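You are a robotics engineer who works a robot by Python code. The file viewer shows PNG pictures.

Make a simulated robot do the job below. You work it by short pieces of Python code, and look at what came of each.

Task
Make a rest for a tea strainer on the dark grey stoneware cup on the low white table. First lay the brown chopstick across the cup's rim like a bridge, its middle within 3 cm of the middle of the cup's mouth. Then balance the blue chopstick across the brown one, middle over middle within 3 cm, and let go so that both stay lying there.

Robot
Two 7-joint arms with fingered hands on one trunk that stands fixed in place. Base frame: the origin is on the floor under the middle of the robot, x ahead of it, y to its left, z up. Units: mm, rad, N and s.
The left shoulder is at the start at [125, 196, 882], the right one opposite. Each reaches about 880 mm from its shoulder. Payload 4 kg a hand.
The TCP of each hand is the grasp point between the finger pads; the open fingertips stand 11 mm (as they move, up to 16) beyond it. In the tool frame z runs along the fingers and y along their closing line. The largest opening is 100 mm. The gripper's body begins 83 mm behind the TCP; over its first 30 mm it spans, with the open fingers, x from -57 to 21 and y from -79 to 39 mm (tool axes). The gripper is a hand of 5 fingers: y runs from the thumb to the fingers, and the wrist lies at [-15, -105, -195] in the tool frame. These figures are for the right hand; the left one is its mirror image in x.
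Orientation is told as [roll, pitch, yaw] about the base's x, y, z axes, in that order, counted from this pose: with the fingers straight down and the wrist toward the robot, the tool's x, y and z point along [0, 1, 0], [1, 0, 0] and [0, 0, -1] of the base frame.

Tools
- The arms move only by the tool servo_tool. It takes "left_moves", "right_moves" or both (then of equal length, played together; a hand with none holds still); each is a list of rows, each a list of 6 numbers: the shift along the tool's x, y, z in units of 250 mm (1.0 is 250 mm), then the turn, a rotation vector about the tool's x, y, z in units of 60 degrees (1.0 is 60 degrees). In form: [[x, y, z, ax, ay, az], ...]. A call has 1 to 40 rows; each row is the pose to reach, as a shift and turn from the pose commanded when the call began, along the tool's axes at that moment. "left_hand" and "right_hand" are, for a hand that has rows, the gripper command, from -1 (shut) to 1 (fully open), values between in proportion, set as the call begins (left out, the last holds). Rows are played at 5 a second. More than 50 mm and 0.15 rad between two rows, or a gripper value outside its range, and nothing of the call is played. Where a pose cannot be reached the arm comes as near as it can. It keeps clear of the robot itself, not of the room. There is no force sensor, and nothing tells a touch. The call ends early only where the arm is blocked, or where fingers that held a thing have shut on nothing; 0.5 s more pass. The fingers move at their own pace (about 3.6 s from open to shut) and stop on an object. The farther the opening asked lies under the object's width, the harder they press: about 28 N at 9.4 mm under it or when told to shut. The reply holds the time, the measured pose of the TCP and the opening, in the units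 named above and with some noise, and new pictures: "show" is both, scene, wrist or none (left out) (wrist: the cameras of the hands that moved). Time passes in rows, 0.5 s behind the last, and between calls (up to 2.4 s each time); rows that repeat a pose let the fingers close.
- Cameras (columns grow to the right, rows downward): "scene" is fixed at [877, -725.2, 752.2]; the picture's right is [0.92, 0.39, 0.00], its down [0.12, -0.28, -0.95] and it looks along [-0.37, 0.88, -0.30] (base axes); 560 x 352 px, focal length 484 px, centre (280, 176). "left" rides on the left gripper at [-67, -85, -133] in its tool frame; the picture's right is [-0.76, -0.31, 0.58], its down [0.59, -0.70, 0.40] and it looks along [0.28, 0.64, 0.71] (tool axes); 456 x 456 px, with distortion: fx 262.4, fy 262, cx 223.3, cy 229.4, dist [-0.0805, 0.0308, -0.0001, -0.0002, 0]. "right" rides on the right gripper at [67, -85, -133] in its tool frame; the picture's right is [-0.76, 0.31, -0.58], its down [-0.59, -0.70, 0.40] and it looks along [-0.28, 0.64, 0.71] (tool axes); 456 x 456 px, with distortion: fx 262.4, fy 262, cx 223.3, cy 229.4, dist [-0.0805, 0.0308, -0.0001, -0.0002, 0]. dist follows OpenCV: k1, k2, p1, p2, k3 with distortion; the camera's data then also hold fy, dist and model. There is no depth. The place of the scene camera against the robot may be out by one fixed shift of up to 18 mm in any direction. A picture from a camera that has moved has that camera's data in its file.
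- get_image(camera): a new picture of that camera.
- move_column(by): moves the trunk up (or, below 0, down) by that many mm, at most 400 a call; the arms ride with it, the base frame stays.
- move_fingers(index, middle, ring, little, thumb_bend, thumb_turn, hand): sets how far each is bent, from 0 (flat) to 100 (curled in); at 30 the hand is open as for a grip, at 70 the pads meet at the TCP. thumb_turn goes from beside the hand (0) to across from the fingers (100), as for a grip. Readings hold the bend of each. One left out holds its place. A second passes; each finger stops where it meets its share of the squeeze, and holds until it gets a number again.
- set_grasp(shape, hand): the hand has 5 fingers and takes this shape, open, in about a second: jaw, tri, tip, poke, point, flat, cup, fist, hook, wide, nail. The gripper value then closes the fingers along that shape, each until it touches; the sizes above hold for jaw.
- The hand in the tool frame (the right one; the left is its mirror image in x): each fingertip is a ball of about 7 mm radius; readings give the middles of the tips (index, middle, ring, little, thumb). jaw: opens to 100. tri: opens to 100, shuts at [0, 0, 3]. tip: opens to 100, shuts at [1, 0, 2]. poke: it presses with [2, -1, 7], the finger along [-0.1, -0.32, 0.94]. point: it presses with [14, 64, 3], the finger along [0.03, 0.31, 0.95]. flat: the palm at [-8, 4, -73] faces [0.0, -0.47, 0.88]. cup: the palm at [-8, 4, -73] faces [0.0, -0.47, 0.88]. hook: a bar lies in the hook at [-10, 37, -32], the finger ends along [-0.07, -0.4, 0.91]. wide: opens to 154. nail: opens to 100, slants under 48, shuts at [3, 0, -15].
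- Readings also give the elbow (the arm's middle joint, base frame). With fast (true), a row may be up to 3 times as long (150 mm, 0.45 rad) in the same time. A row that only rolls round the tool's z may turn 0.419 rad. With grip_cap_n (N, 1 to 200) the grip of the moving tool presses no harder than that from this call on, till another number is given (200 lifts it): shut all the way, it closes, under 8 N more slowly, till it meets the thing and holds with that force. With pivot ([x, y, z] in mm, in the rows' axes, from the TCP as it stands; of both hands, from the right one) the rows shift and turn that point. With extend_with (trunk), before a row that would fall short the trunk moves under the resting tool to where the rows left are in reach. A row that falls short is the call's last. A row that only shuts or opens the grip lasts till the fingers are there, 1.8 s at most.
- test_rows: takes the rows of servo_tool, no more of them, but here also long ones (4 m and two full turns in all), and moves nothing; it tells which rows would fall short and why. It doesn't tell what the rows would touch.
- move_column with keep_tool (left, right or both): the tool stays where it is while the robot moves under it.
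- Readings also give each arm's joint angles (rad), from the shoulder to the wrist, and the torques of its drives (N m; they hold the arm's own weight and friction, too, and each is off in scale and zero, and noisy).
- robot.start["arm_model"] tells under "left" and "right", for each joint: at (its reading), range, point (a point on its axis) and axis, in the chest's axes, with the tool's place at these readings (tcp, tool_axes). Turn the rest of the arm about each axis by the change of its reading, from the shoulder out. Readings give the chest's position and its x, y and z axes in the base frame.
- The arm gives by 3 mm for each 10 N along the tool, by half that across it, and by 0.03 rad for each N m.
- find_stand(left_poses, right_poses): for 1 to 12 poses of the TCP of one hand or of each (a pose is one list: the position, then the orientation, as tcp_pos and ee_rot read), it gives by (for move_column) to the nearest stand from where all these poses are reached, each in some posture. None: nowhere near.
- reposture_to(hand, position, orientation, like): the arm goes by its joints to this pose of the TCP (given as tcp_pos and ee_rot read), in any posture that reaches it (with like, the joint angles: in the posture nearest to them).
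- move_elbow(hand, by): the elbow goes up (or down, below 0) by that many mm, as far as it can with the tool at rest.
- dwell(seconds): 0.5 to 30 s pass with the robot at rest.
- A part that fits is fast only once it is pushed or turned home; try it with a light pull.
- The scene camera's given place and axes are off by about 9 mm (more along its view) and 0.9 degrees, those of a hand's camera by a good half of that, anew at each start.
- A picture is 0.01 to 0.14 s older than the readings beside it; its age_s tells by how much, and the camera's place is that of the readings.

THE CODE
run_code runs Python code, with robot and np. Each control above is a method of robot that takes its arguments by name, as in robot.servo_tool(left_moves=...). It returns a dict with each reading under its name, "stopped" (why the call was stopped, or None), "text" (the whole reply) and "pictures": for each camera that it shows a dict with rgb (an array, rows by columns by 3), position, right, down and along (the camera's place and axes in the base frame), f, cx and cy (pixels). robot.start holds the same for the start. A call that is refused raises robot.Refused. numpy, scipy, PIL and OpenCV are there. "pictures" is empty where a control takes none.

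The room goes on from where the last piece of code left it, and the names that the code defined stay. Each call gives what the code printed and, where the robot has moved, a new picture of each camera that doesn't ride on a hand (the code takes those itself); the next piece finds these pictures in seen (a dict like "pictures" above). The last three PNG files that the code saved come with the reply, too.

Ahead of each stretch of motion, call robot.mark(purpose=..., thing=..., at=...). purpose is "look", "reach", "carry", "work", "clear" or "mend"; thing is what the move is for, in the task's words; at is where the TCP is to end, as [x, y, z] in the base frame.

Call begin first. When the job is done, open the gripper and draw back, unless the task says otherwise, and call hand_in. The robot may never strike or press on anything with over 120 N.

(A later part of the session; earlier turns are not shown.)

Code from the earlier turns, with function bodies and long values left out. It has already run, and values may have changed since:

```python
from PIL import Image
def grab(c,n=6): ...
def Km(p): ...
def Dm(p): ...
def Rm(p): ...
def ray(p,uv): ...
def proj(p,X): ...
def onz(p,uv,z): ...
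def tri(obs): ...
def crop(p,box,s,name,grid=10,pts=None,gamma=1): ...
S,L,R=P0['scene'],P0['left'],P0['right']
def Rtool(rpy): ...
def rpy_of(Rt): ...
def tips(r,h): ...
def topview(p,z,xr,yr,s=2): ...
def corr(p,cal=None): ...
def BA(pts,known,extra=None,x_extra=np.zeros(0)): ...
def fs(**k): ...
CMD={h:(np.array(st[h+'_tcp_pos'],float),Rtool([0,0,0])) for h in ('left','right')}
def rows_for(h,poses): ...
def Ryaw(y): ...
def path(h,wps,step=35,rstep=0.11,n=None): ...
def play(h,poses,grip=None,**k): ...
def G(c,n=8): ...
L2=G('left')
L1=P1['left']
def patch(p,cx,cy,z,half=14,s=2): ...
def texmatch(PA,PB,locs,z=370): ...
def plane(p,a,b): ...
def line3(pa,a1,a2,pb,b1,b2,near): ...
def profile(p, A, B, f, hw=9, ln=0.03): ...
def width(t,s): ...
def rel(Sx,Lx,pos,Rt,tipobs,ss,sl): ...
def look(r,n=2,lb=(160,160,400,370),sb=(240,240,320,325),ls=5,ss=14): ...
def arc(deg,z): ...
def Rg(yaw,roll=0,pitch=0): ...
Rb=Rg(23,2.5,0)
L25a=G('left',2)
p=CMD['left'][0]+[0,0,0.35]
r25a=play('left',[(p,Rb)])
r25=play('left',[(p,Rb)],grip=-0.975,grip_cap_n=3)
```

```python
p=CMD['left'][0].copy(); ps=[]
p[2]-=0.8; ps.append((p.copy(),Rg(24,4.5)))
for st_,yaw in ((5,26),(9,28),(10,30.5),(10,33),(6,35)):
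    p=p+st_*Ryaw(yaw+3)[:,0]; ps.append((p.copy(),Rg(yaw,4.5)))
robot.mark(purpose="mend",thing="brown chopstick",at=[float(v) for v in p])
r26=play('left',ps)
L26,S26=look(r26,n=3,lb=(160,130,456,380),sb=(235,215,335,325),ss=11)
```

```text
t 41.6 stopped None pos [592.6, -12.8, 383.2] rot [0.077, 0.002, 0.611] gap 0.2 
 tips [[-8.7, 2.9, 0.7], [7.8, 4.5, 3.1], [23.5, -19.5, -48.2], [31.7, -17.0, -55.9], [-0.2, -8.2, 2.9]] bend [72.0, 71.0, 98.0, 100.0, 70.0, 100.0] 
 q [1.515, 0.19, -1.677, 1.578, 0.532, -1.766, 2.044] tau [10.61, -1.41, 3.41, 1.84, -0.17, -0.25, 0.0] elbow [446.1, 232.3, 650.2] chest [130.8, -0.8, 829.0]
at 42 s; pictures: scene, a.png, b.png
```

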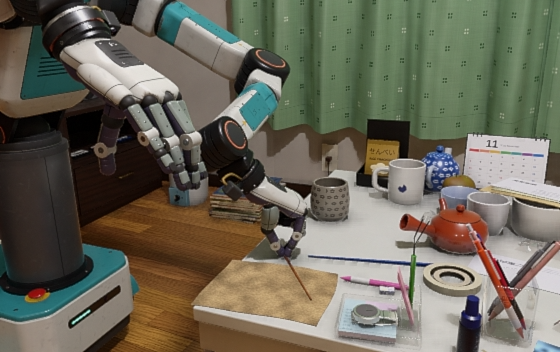

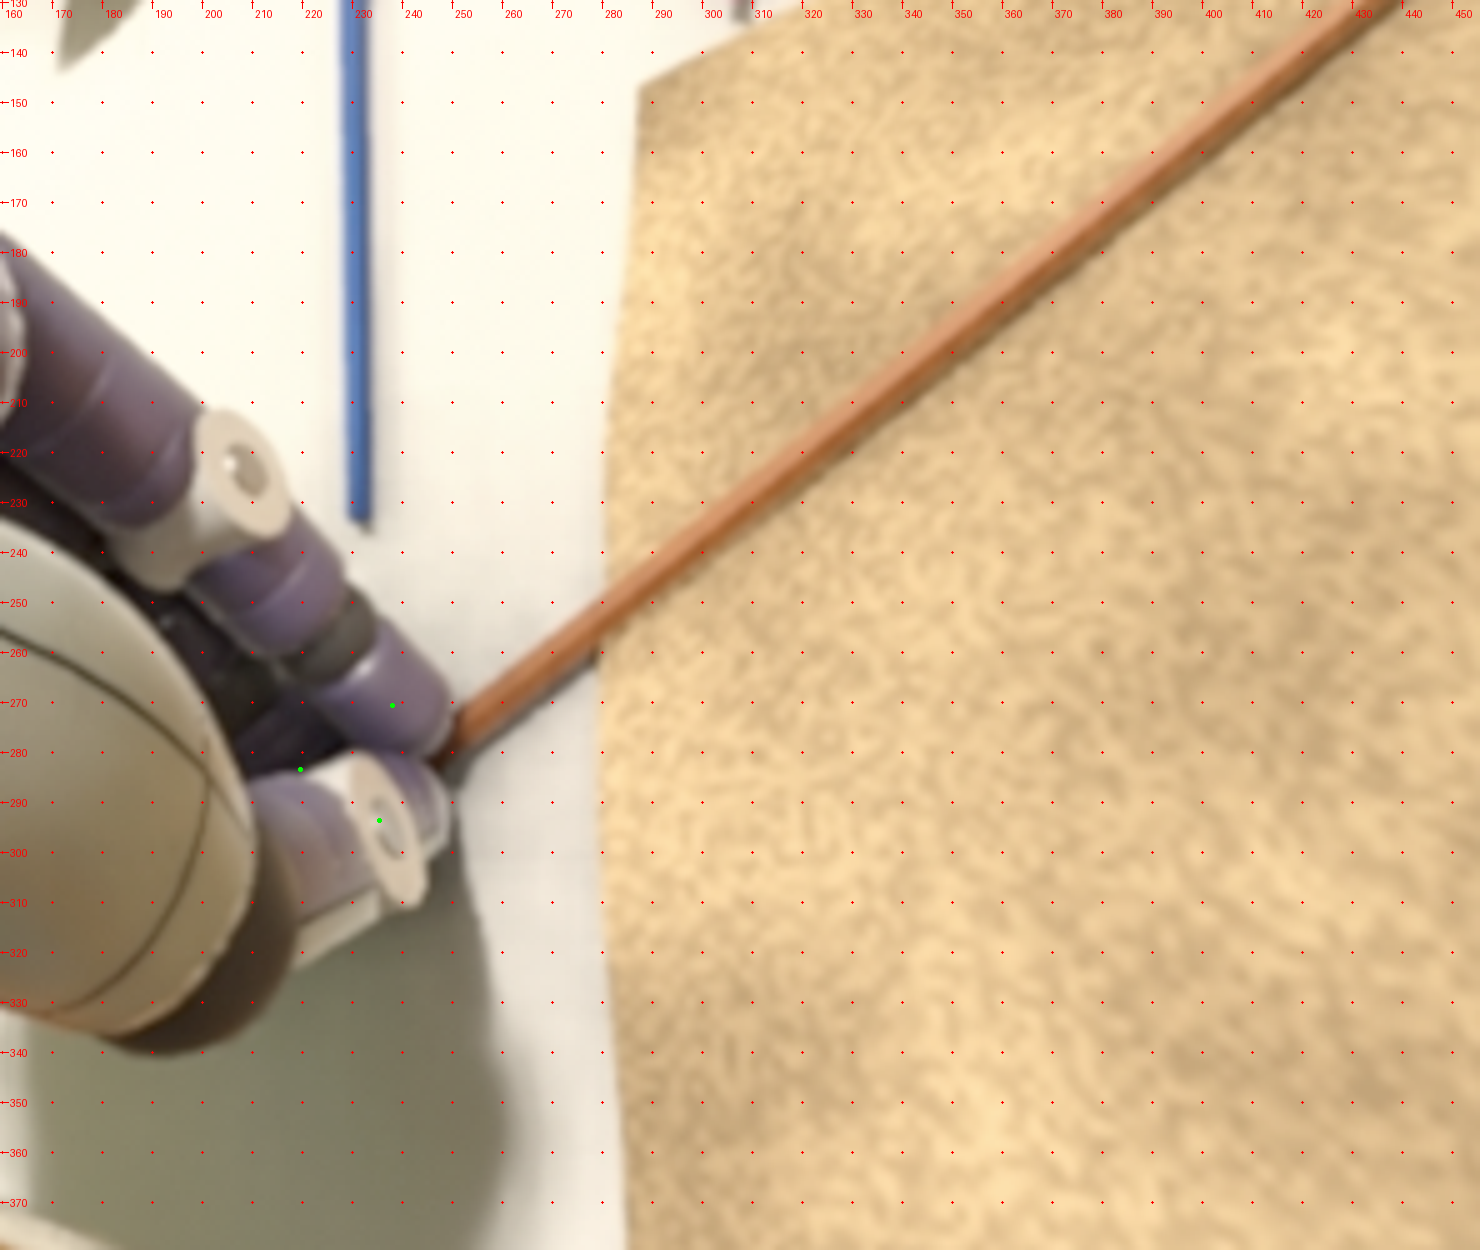

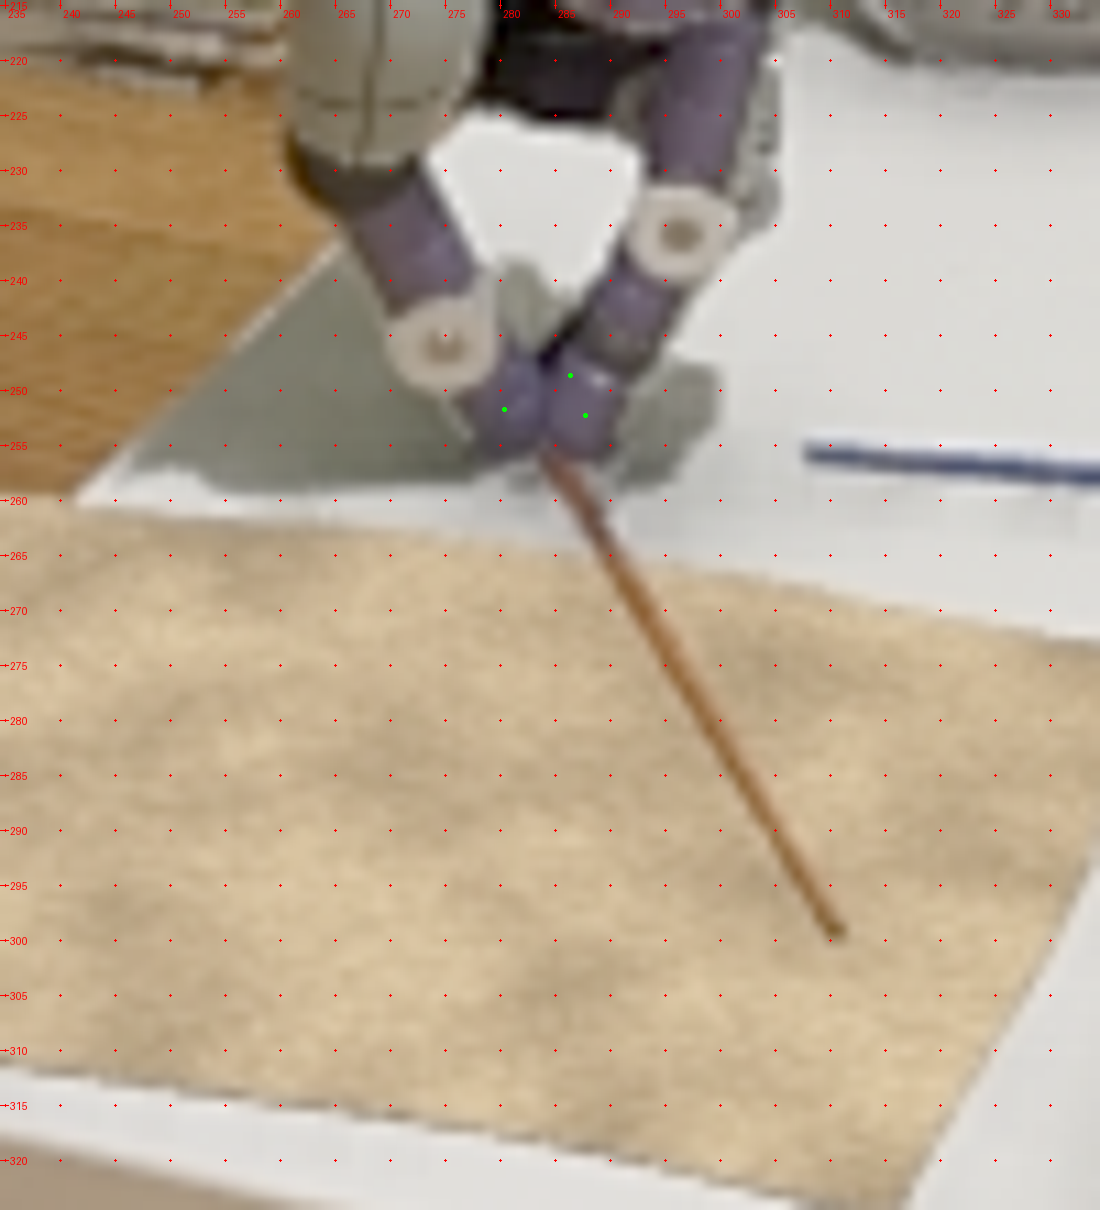

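```python
S26=G('scene',8);L26=G('left',4);R26=G('right',4)
ims=[topview(corr(p),370.5,(480,780),(-260,60),2) for p in (S,S26,L26,R26)]
o=Image.new('RGB',(1280,1200))
for i,m in enumerate(ims): o.paste(m,(640*(i%2),600*(i//2)))
o.save('a.png')
crop(L26,(200,80,456,330),5,'b.png')
crop(S26,(170,230,400,352),6,'c.png')
```

```text
at 42 s; pictures: a.png, b.png, c.png
```

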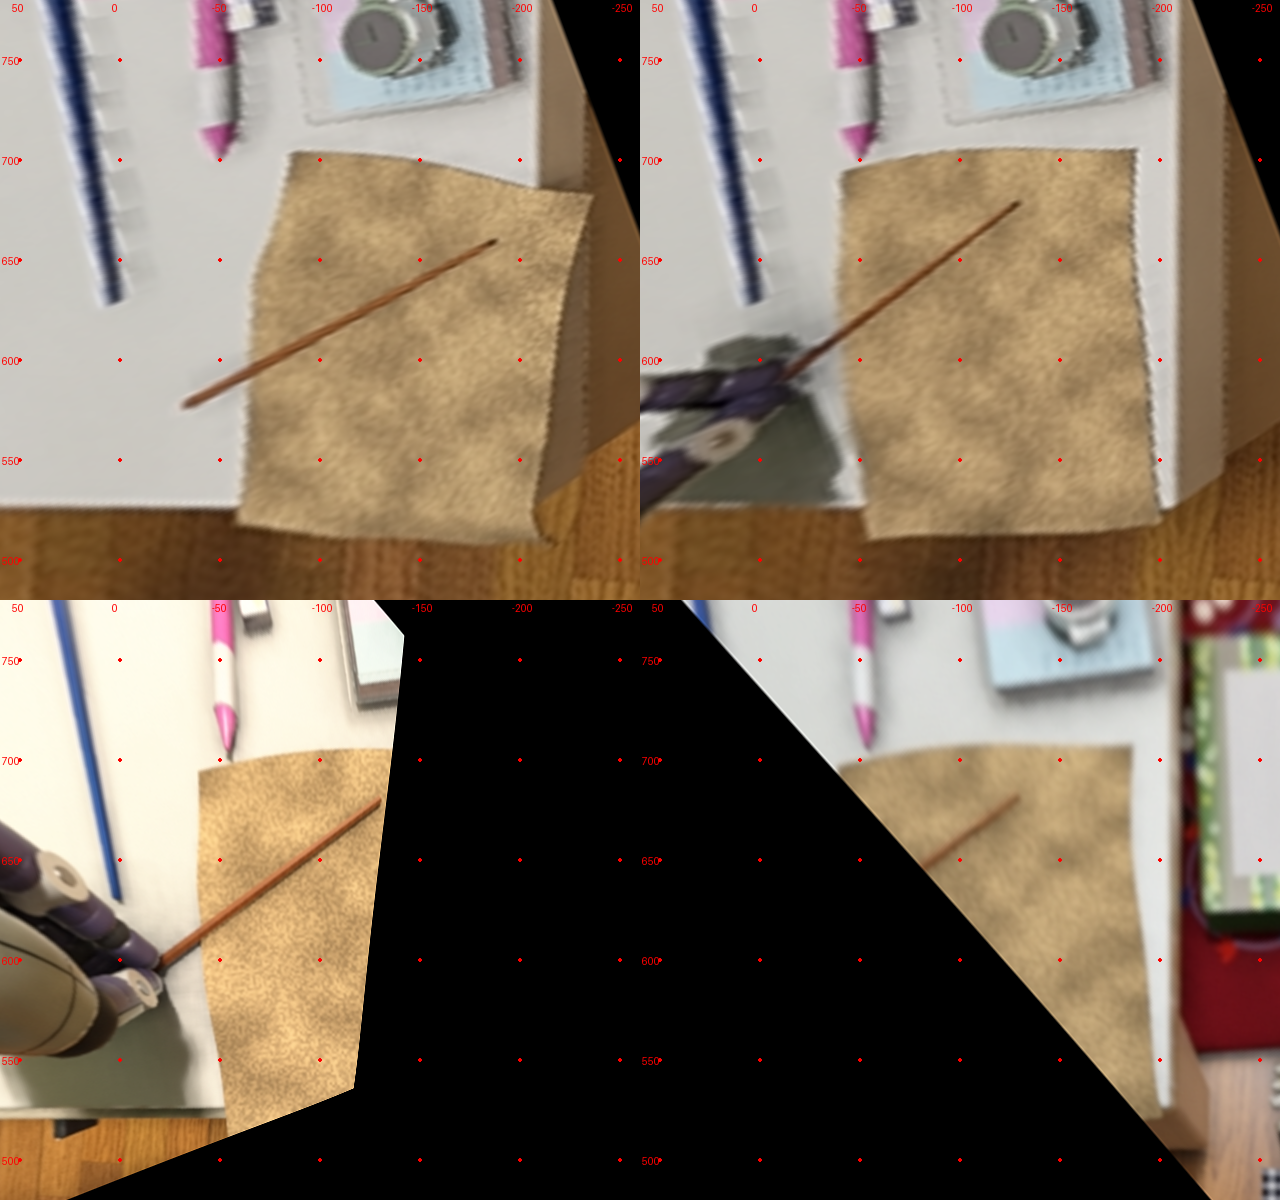

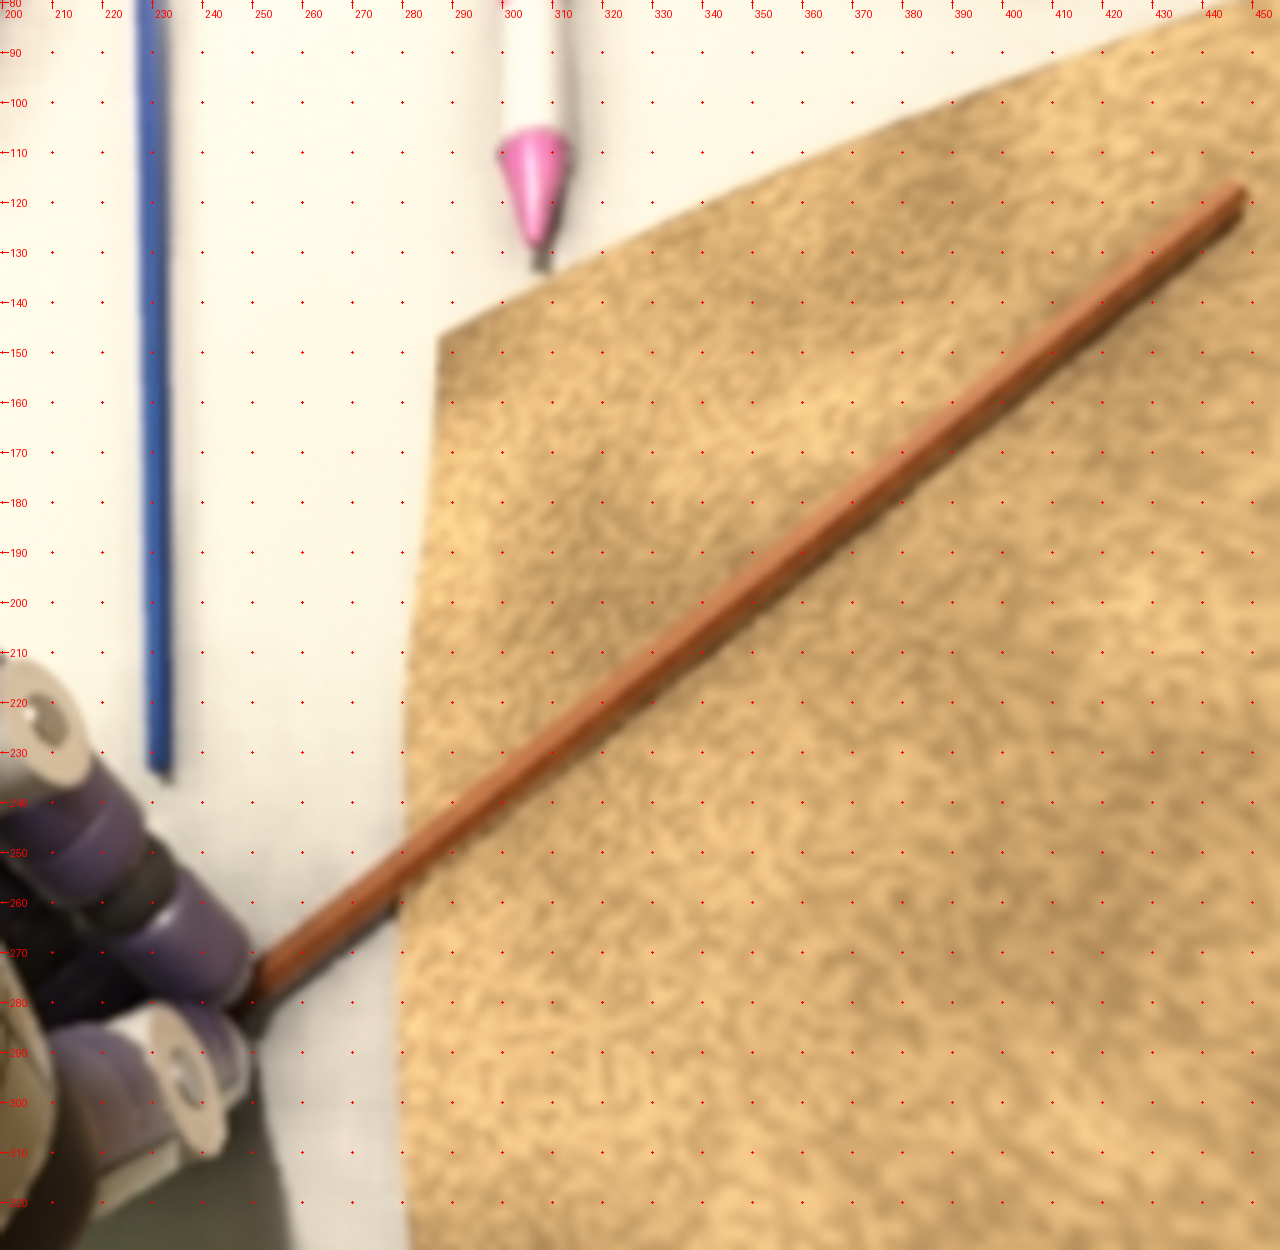

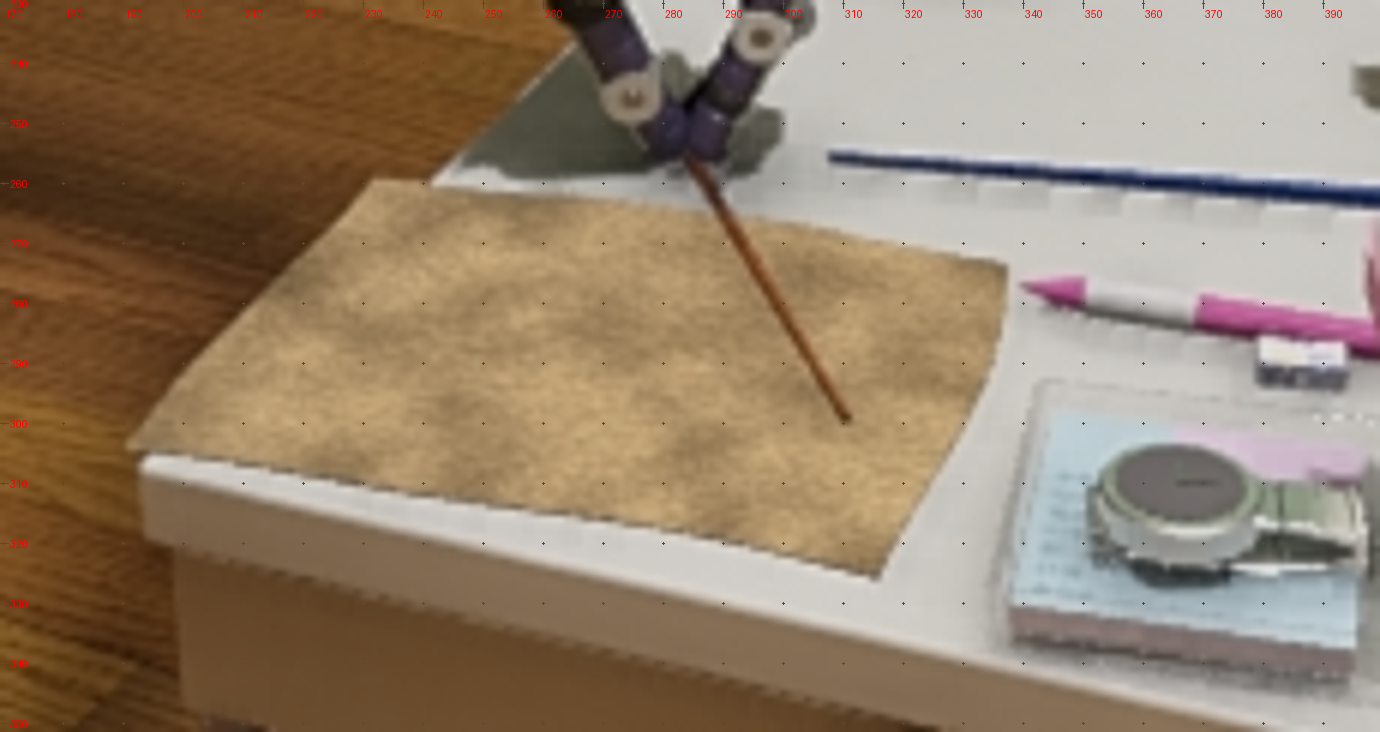

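```python
CMD['right']=(np.array([563,-314.6,610.]),Ryaw(0))
Rr=Ryaw(32); PT=np.array([14,64,3.]); tgt=np.array([645,-158,378.])-Rr@PT
ps=path('right',[(tgt+[-8,-45,110],Ryaw(22)),(tgt+[0,-4,25],Rr),(tgt,Rr)],step=30)
t=robot.test_rows(right_moves=rows_for('right',ps+[(tgt+[-14,-32,-8],Rr)])); print(tgt,t['text'])
if 'every row' in t['text']:
    robot.mark(purpose="mend",thing="cloth under the brown chopstick",at=[float(v) for v in tgt-[0,0,7]])
    r=robot.set_grasp(shape="point",hand="right"); print(r['right_fingertips'],r['right_tcp_pos'])
    r27=play('right',ps)
    S27=G('scene',4); crop(S27,(190,200,350,340),8,'a.png',pts=proj(corr(S27),tips(r27,'right')),gamma=.7); print(tips(r27,'right'))
```

```text
[ 598.14379155 -203.78750626  381.        ] every row is in reach
right fingertips at the last pose, as now bent (base frame): [[627.0, -202.0, 373.0], [638.0, -215.0, 369.0], [647.0, -230.0, 373.0], [651.0, -245.0, 394.0], [534.0, -267.0, 370.0]]
[[14.1, 64.5, -4.7], [-10.2, -18.7, -39.8], [-23.6, -21.0, -45.0], [-35.1, -17.6, -47.0], [17.1, 38.8, -21.2]] [563.0, -314.9, 609.8]
t 45.9 stopped None pos [596.9, -204.1, 381.5] rot [0.002, -0.003, 0.558] gap 93.1 
 tips [[13.5, 62.4, -3.7], [-9.8, -18.7, -45.1], [-22.5, -22.3, -51.4], [-34.5, -18.9, -54.9], [17.6, 30.2, -25.5]] bend [26.0, 100.0, 100.0, 100.0, 100.0, 87.0] 
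 q [0.941, 0.955, -0.916, 1.847, -2.327, 0.799, -2.899] tau [11.52, 7.64, 8.2, 4.68, -0.26, -0.67, 0.02] elbow [266.4, -464.2, 636.4] chest [130.9, -0.8, 828.8]
[[ 642.68099106 -159.6198911   385.41417553]
 [ 586.15859709 -222.46303499  426.52400704]
 [ 589.81989461 -235.16343739  432.78776623]
 [ 599.05289034 -243.55440617  436.27394359]
 [ 613.16202362 -173.26295291  407.12563393]]
at 46 s; pictures: scene, a.png
```

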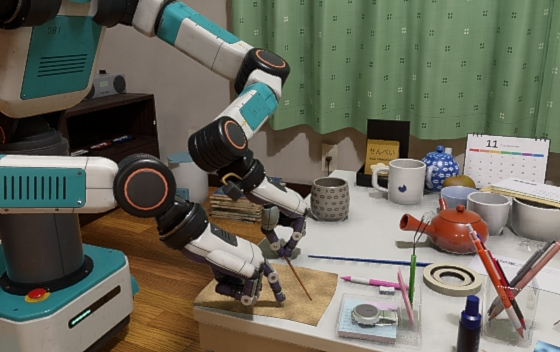

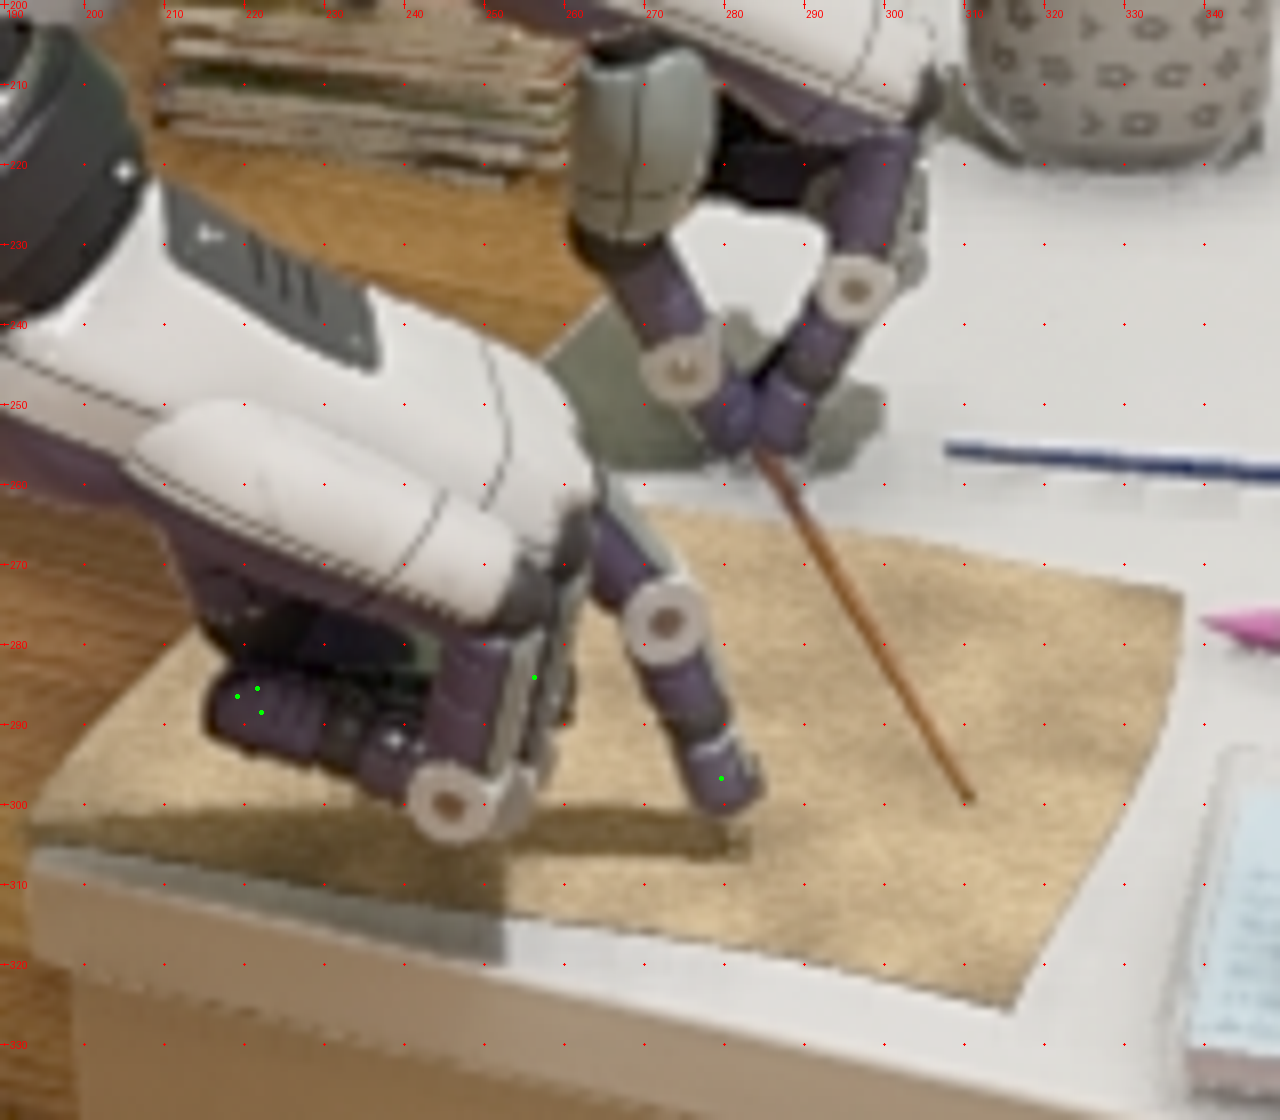

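```python
p=CMD['right'][0]
robot.mark(purpose="mend",thing="cloth under the brown chopstick",at=[float(v) for v in p+[-12,-29,-8]])
r28a=play('right',[(p-[0,0,5],Rr),(p-[0,0,8],Rr)])
p=CMD['right'][0]
r28=play('right',[(p+k*np.array([-12,-29,0]),Rr) for k in (.15,.4,.65,.87,1)])
S28=G('scene',4); L28=G('left',2)
crop(S28,(170,200,360,352),7,'a.png',gamma=.8)
ims=[topview(corr(p),370.5,(480,780),(-260,60),2) for p in (S,S28,L28)]
o=Image.new('RGB',(1920,600))
for i,m in enumerate(ims): o.paste(m,(640*i,0))
o.save('b.png')
```

```text
t 46.6 stopped None pos [597.8, -203.6, 375.1] rot [0.002, -0.004, 0.558] gap 93.1 
 tips [[13.4, 62.6, -4.1], [-9.8, -18.7, -45.1], [-22.5, -22.3, -51.4], [-34.5, -18.9, -54.9], [17.6, 30.2, -25.5]] bend [26.0, 100.0, 100.0, 100.0, 100.0, 87.0] 
 q [0.96, 0.958, -0.956, 1.829, -2.334, 0.77, -2.887] tau [10.62, 7.5, 7.7, 3.88, -0.13, -0.55, -0.11] elbow [269.9, -466.2, 639.2] chest [130.9, -0.8, 828.6]
t 47.8 stopped None pos [585.1, -233.6, 372.2] rot [0.002, -0.007, 0.56] gap 0.0 
 tips [[13.4, 62.6, -4.1], [-9.8, -18.7, -45.1], [-22.5, -22.3, -51.4], [-34.5, -18.9, -54.9], [17.6, 30.2, -25.5]] bend [26.0, 100.0, 100.0, 100.0, 100.0, 87.0] 
 q [0.929, 1.04, -0.951, 1.843, -2.274, 0.702, -2.929] tau [9.23, 9.11, 6.68, 2.65, -0.22, -0.12, -0.07] elbow [253.3, -480.3, 654.7] chest [130.8, -0.8, 828.7]
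at 48 s; pictures: scene, a.png, b.png
```

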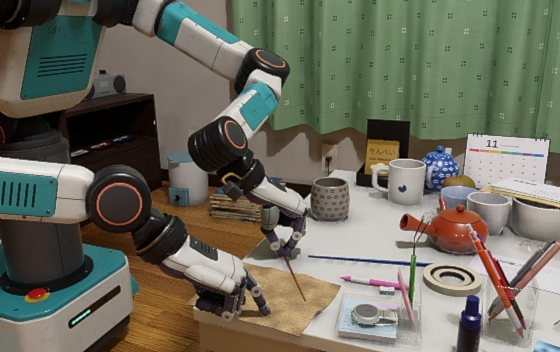

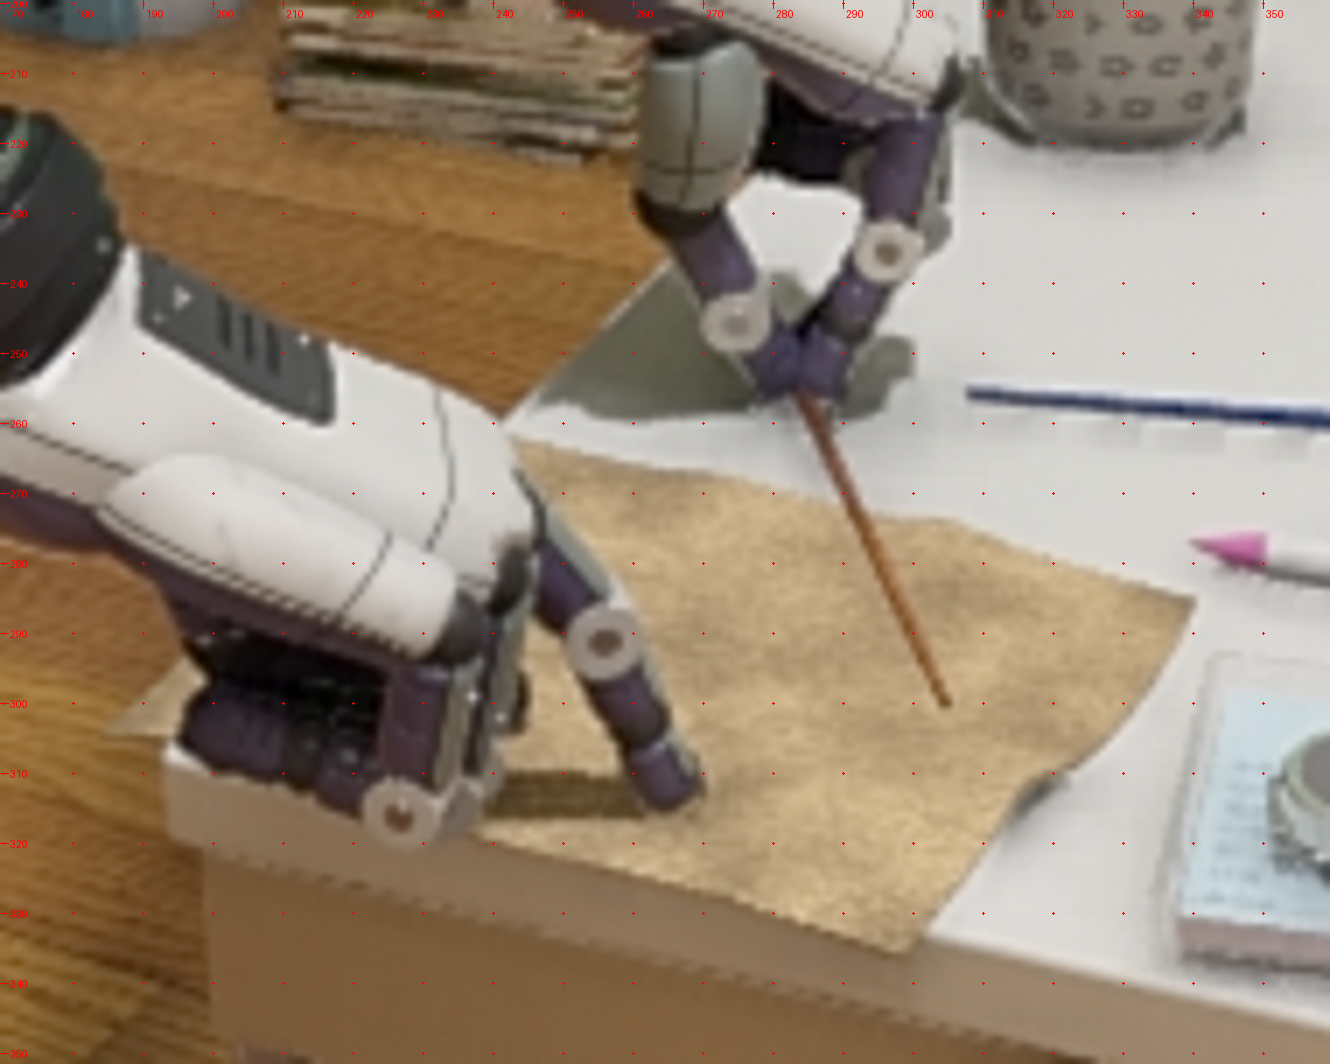

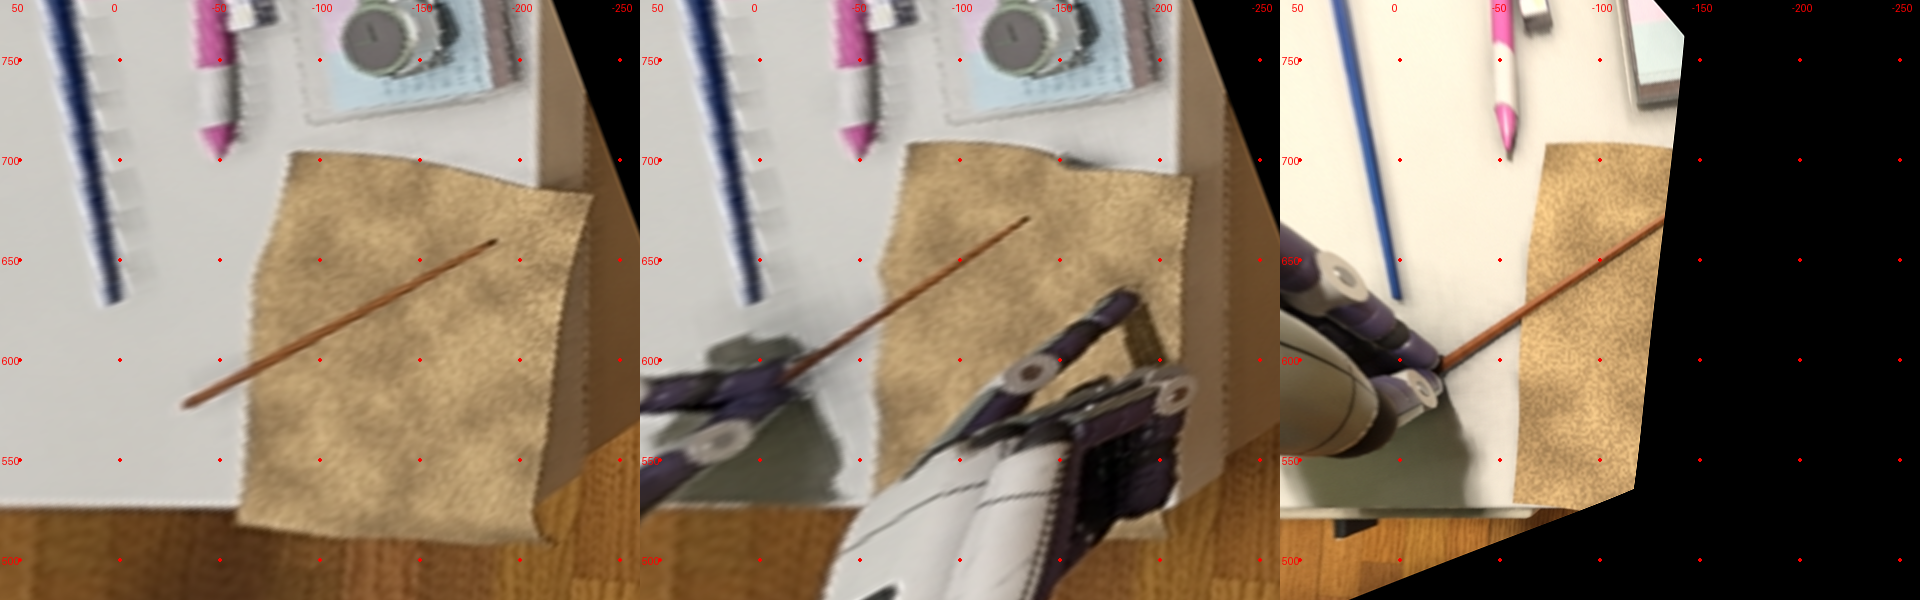

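```python
p=CMD['left'][0].copy(); z=p[2]+0.2
ps=path('left',[([572,12,z],Rg(40,4.5)),([543,32,z],Rg(57,4.5))],n=8)
robot.mark(purpose="mend",thing="brown chopstick",at=[543,32,float(z)])
r29=play('left',ps)
L29,S29=look(r29,n=4,lb=(100,100,456,456),sb=(190,200,350,340),ls=3,ss=8)
ims=[topview(corr(p),372,(470,770),(-220,100),2) for p in (S29,L29)]
o=Image.new('RGB',(1280,600))
for i,m in enumerate(ims): o.paste(m,(640*i,0))
o.save('c.png')
```

```text
t 49.9 stopped None pos [543.5, 31.7, 383.9] rot [0.076, 0.001, 0.99] gap 0.2 
 tips [[-8.7, 2.9, 0.7], [8.2, 3.0, 3.3], [23.5, -19.5, -48.2], [31.7, -17.0, -55.9], [-0.2, -8.2, 2.9]] bend [72.0, 71.0, 98.0, 100.0, 70.0, 100.0] 
 q [1.492, 0.251, -1.677, 1.689, 0.681, -1.967, 2.433] tau [8.78, -1.89, 2.48, 1.92, 0.59, -0.01, 0.0] elbow [442.0, 250.1, 646.9] chest [130.7, -0.8, 828.8]
at 50 s; pictures: scene, a.png, b.png, c.png
```

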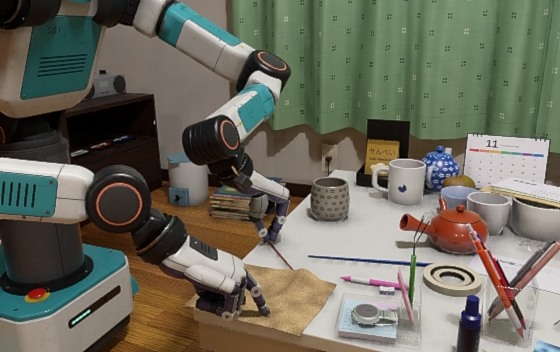

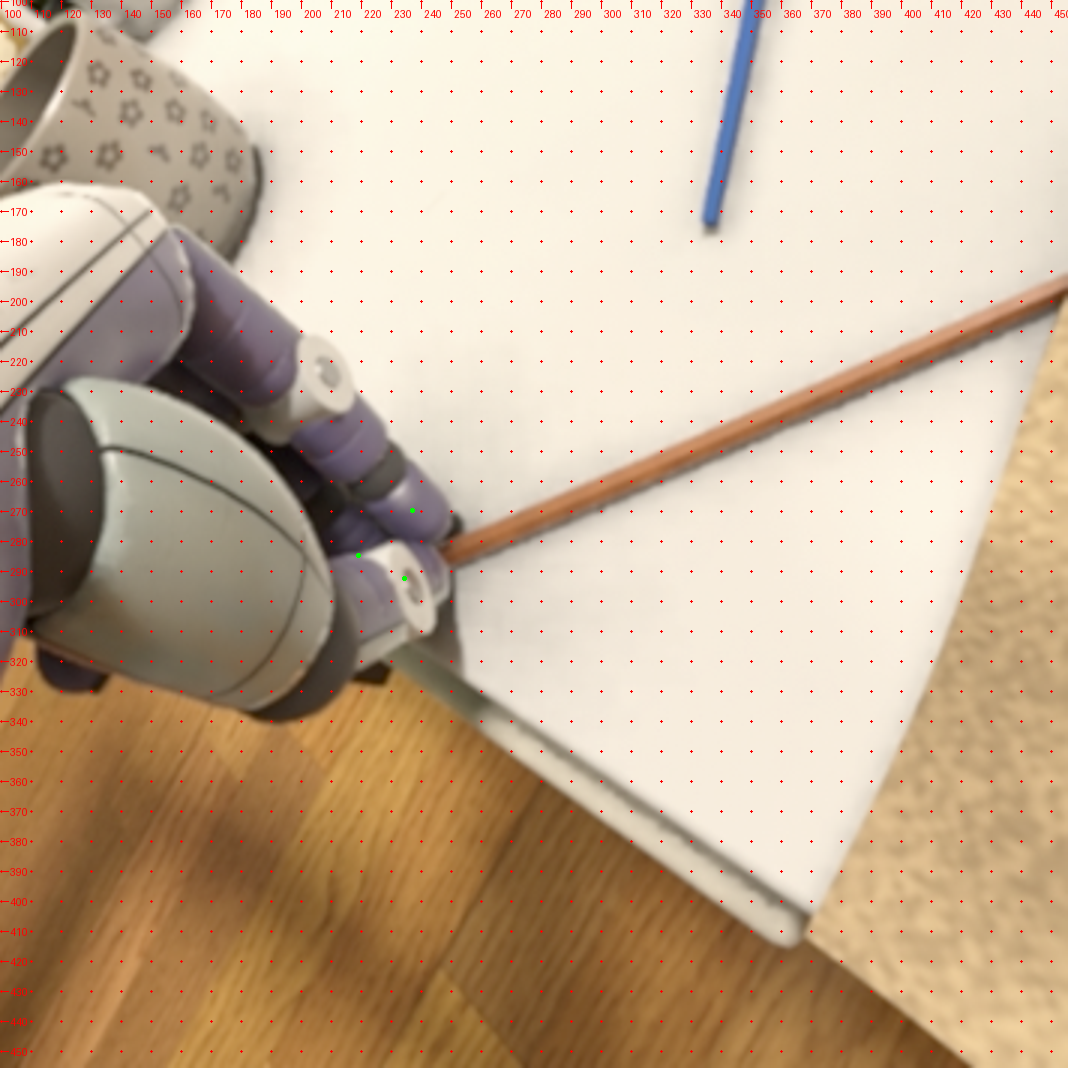

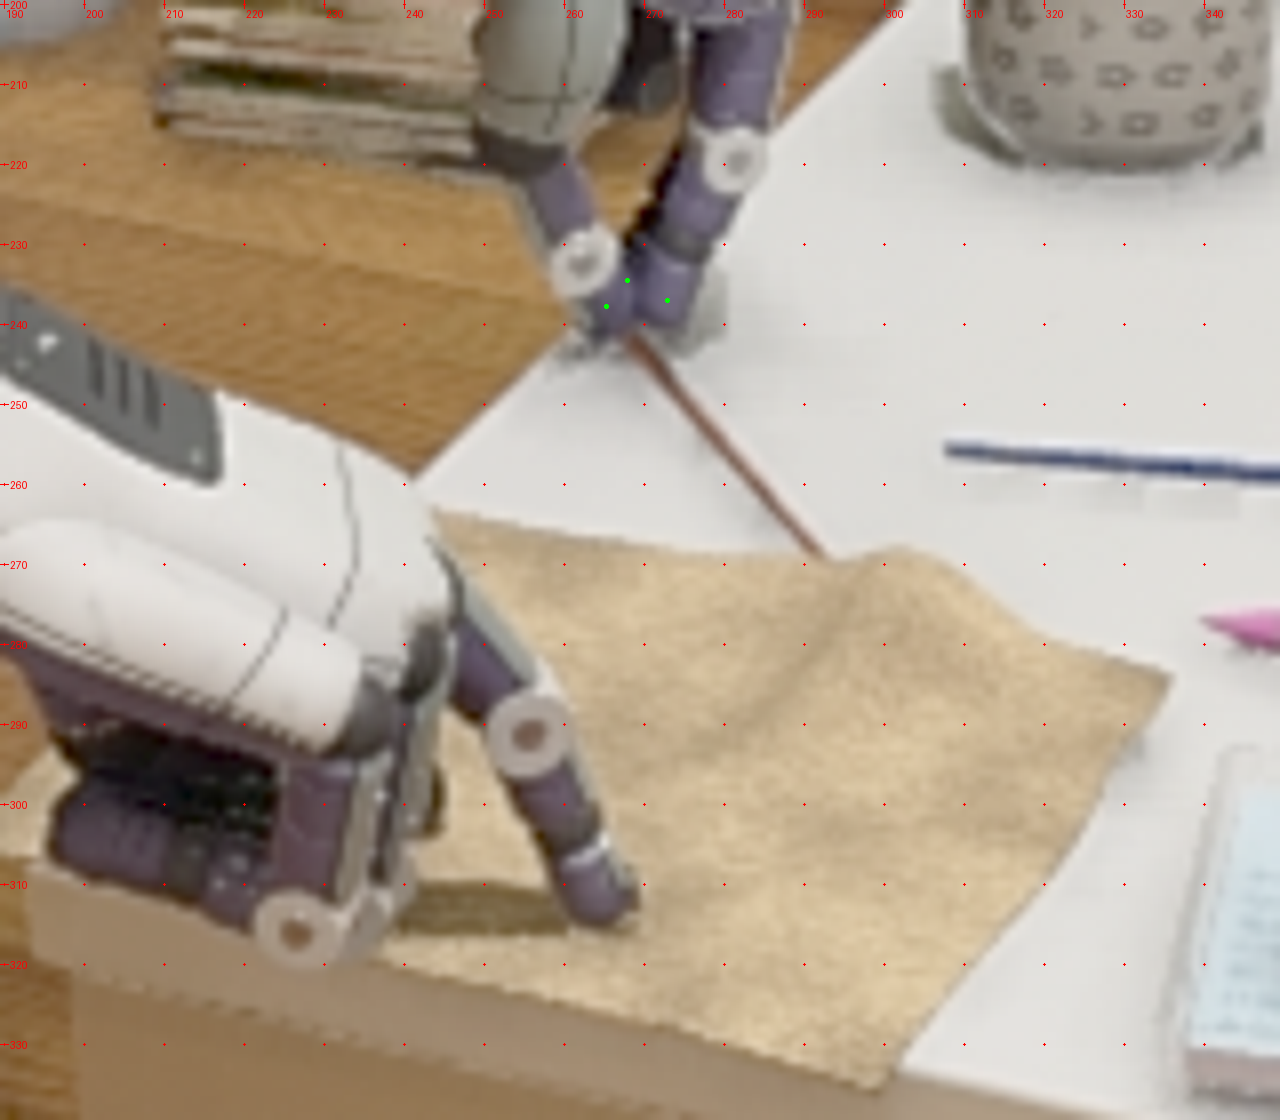

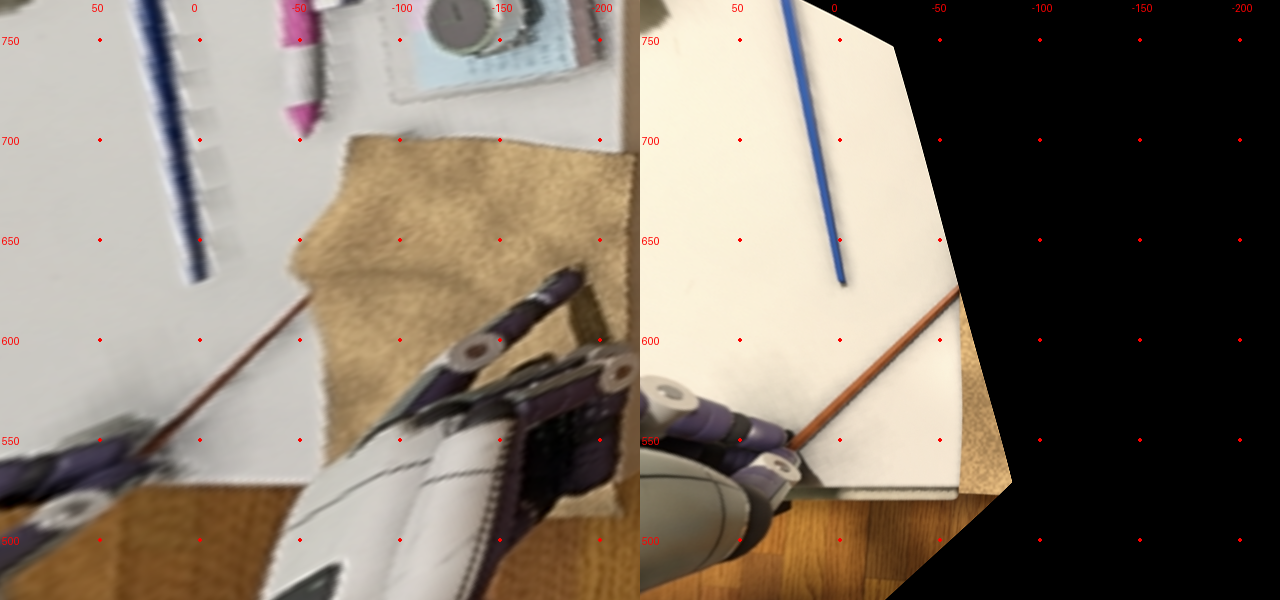

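```python
b=corr(L29); A_,B_=onz(b,(255,281),372),onz(b,(440,200),371.5); u_=A_-B_; u_[2]=0; u_/=np.linalg.norm(u_); yawb=np.degrees(np.arctan2(u_[1],u_[0]))-90
p=CMD['left'][0].copy(); g0=A_+u_*((p-A_)@u_); g1=g0-46*u_; g1[2]=382.3; print(yawb,g0,g1)
robot.mark(purpose="mend",thing="brown chopstick",at=[float(v) for v in g1])
ps=[(p+[0,0,7],Rg(56,4.5))]+[(p*(1-k)+g1*k+[0,0,9],Rg(57+(yawb-57)*k,4)) for k in (.3,.7,1)]+[(g1+[0,0,5],Rg(yawb,4))]
r30=play('left',ps)
L30,S30=look(r30,n=4,lb=(100,100,456,456),sb=(220,200,350,310),ls=3,ss=10)
R30=G('right',4)
def tops(ps,z=372,xr=(460,700),yr=(-100,120),s=3,name='c.png'):
    ims=[topview(corr(p),z,xr,yr,s) for p in ps]; w,h=ims[0].size
    o=Image.new('RGB',(w*len(ims),h))
    for i,m in enumerate(ims): o.paste(m,(w*i,0))
    o.save(name)
tops((S30,L30,R30))
```

```text
43.73325785393956 [541.35199893  30.42330478 372.        ] [573.15188851  -2.814731   382.3       ]
t 51.1 stopped None pos [572.4, -3.4, 387.2] rot [0.077, 0.004, 0.763] gap 0.2 
 tips [[-8.2, 2.9, 1.1], [8.5, 2.9, 3.0], [23.1, -17.6, -48.7], [31.7, -17.0, -55.9], [0.2, -5.8, 2.6]] bend [72.0, 71.0, 98.0, 100.0, 70.0, 100.0] 
 q [1.59, 0.178, -1.773, 1.614, 0.688, -1.815, 2.271] tau [12.25, -1.35, 3.96, 2.02, -0.7, -0.3, -0.01] elbow [454.5, 227.7, 672.2] chest [130.8, -0.7, 829.3]
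at 51 s; pictures: scene, a.png, b.png, c.png
```

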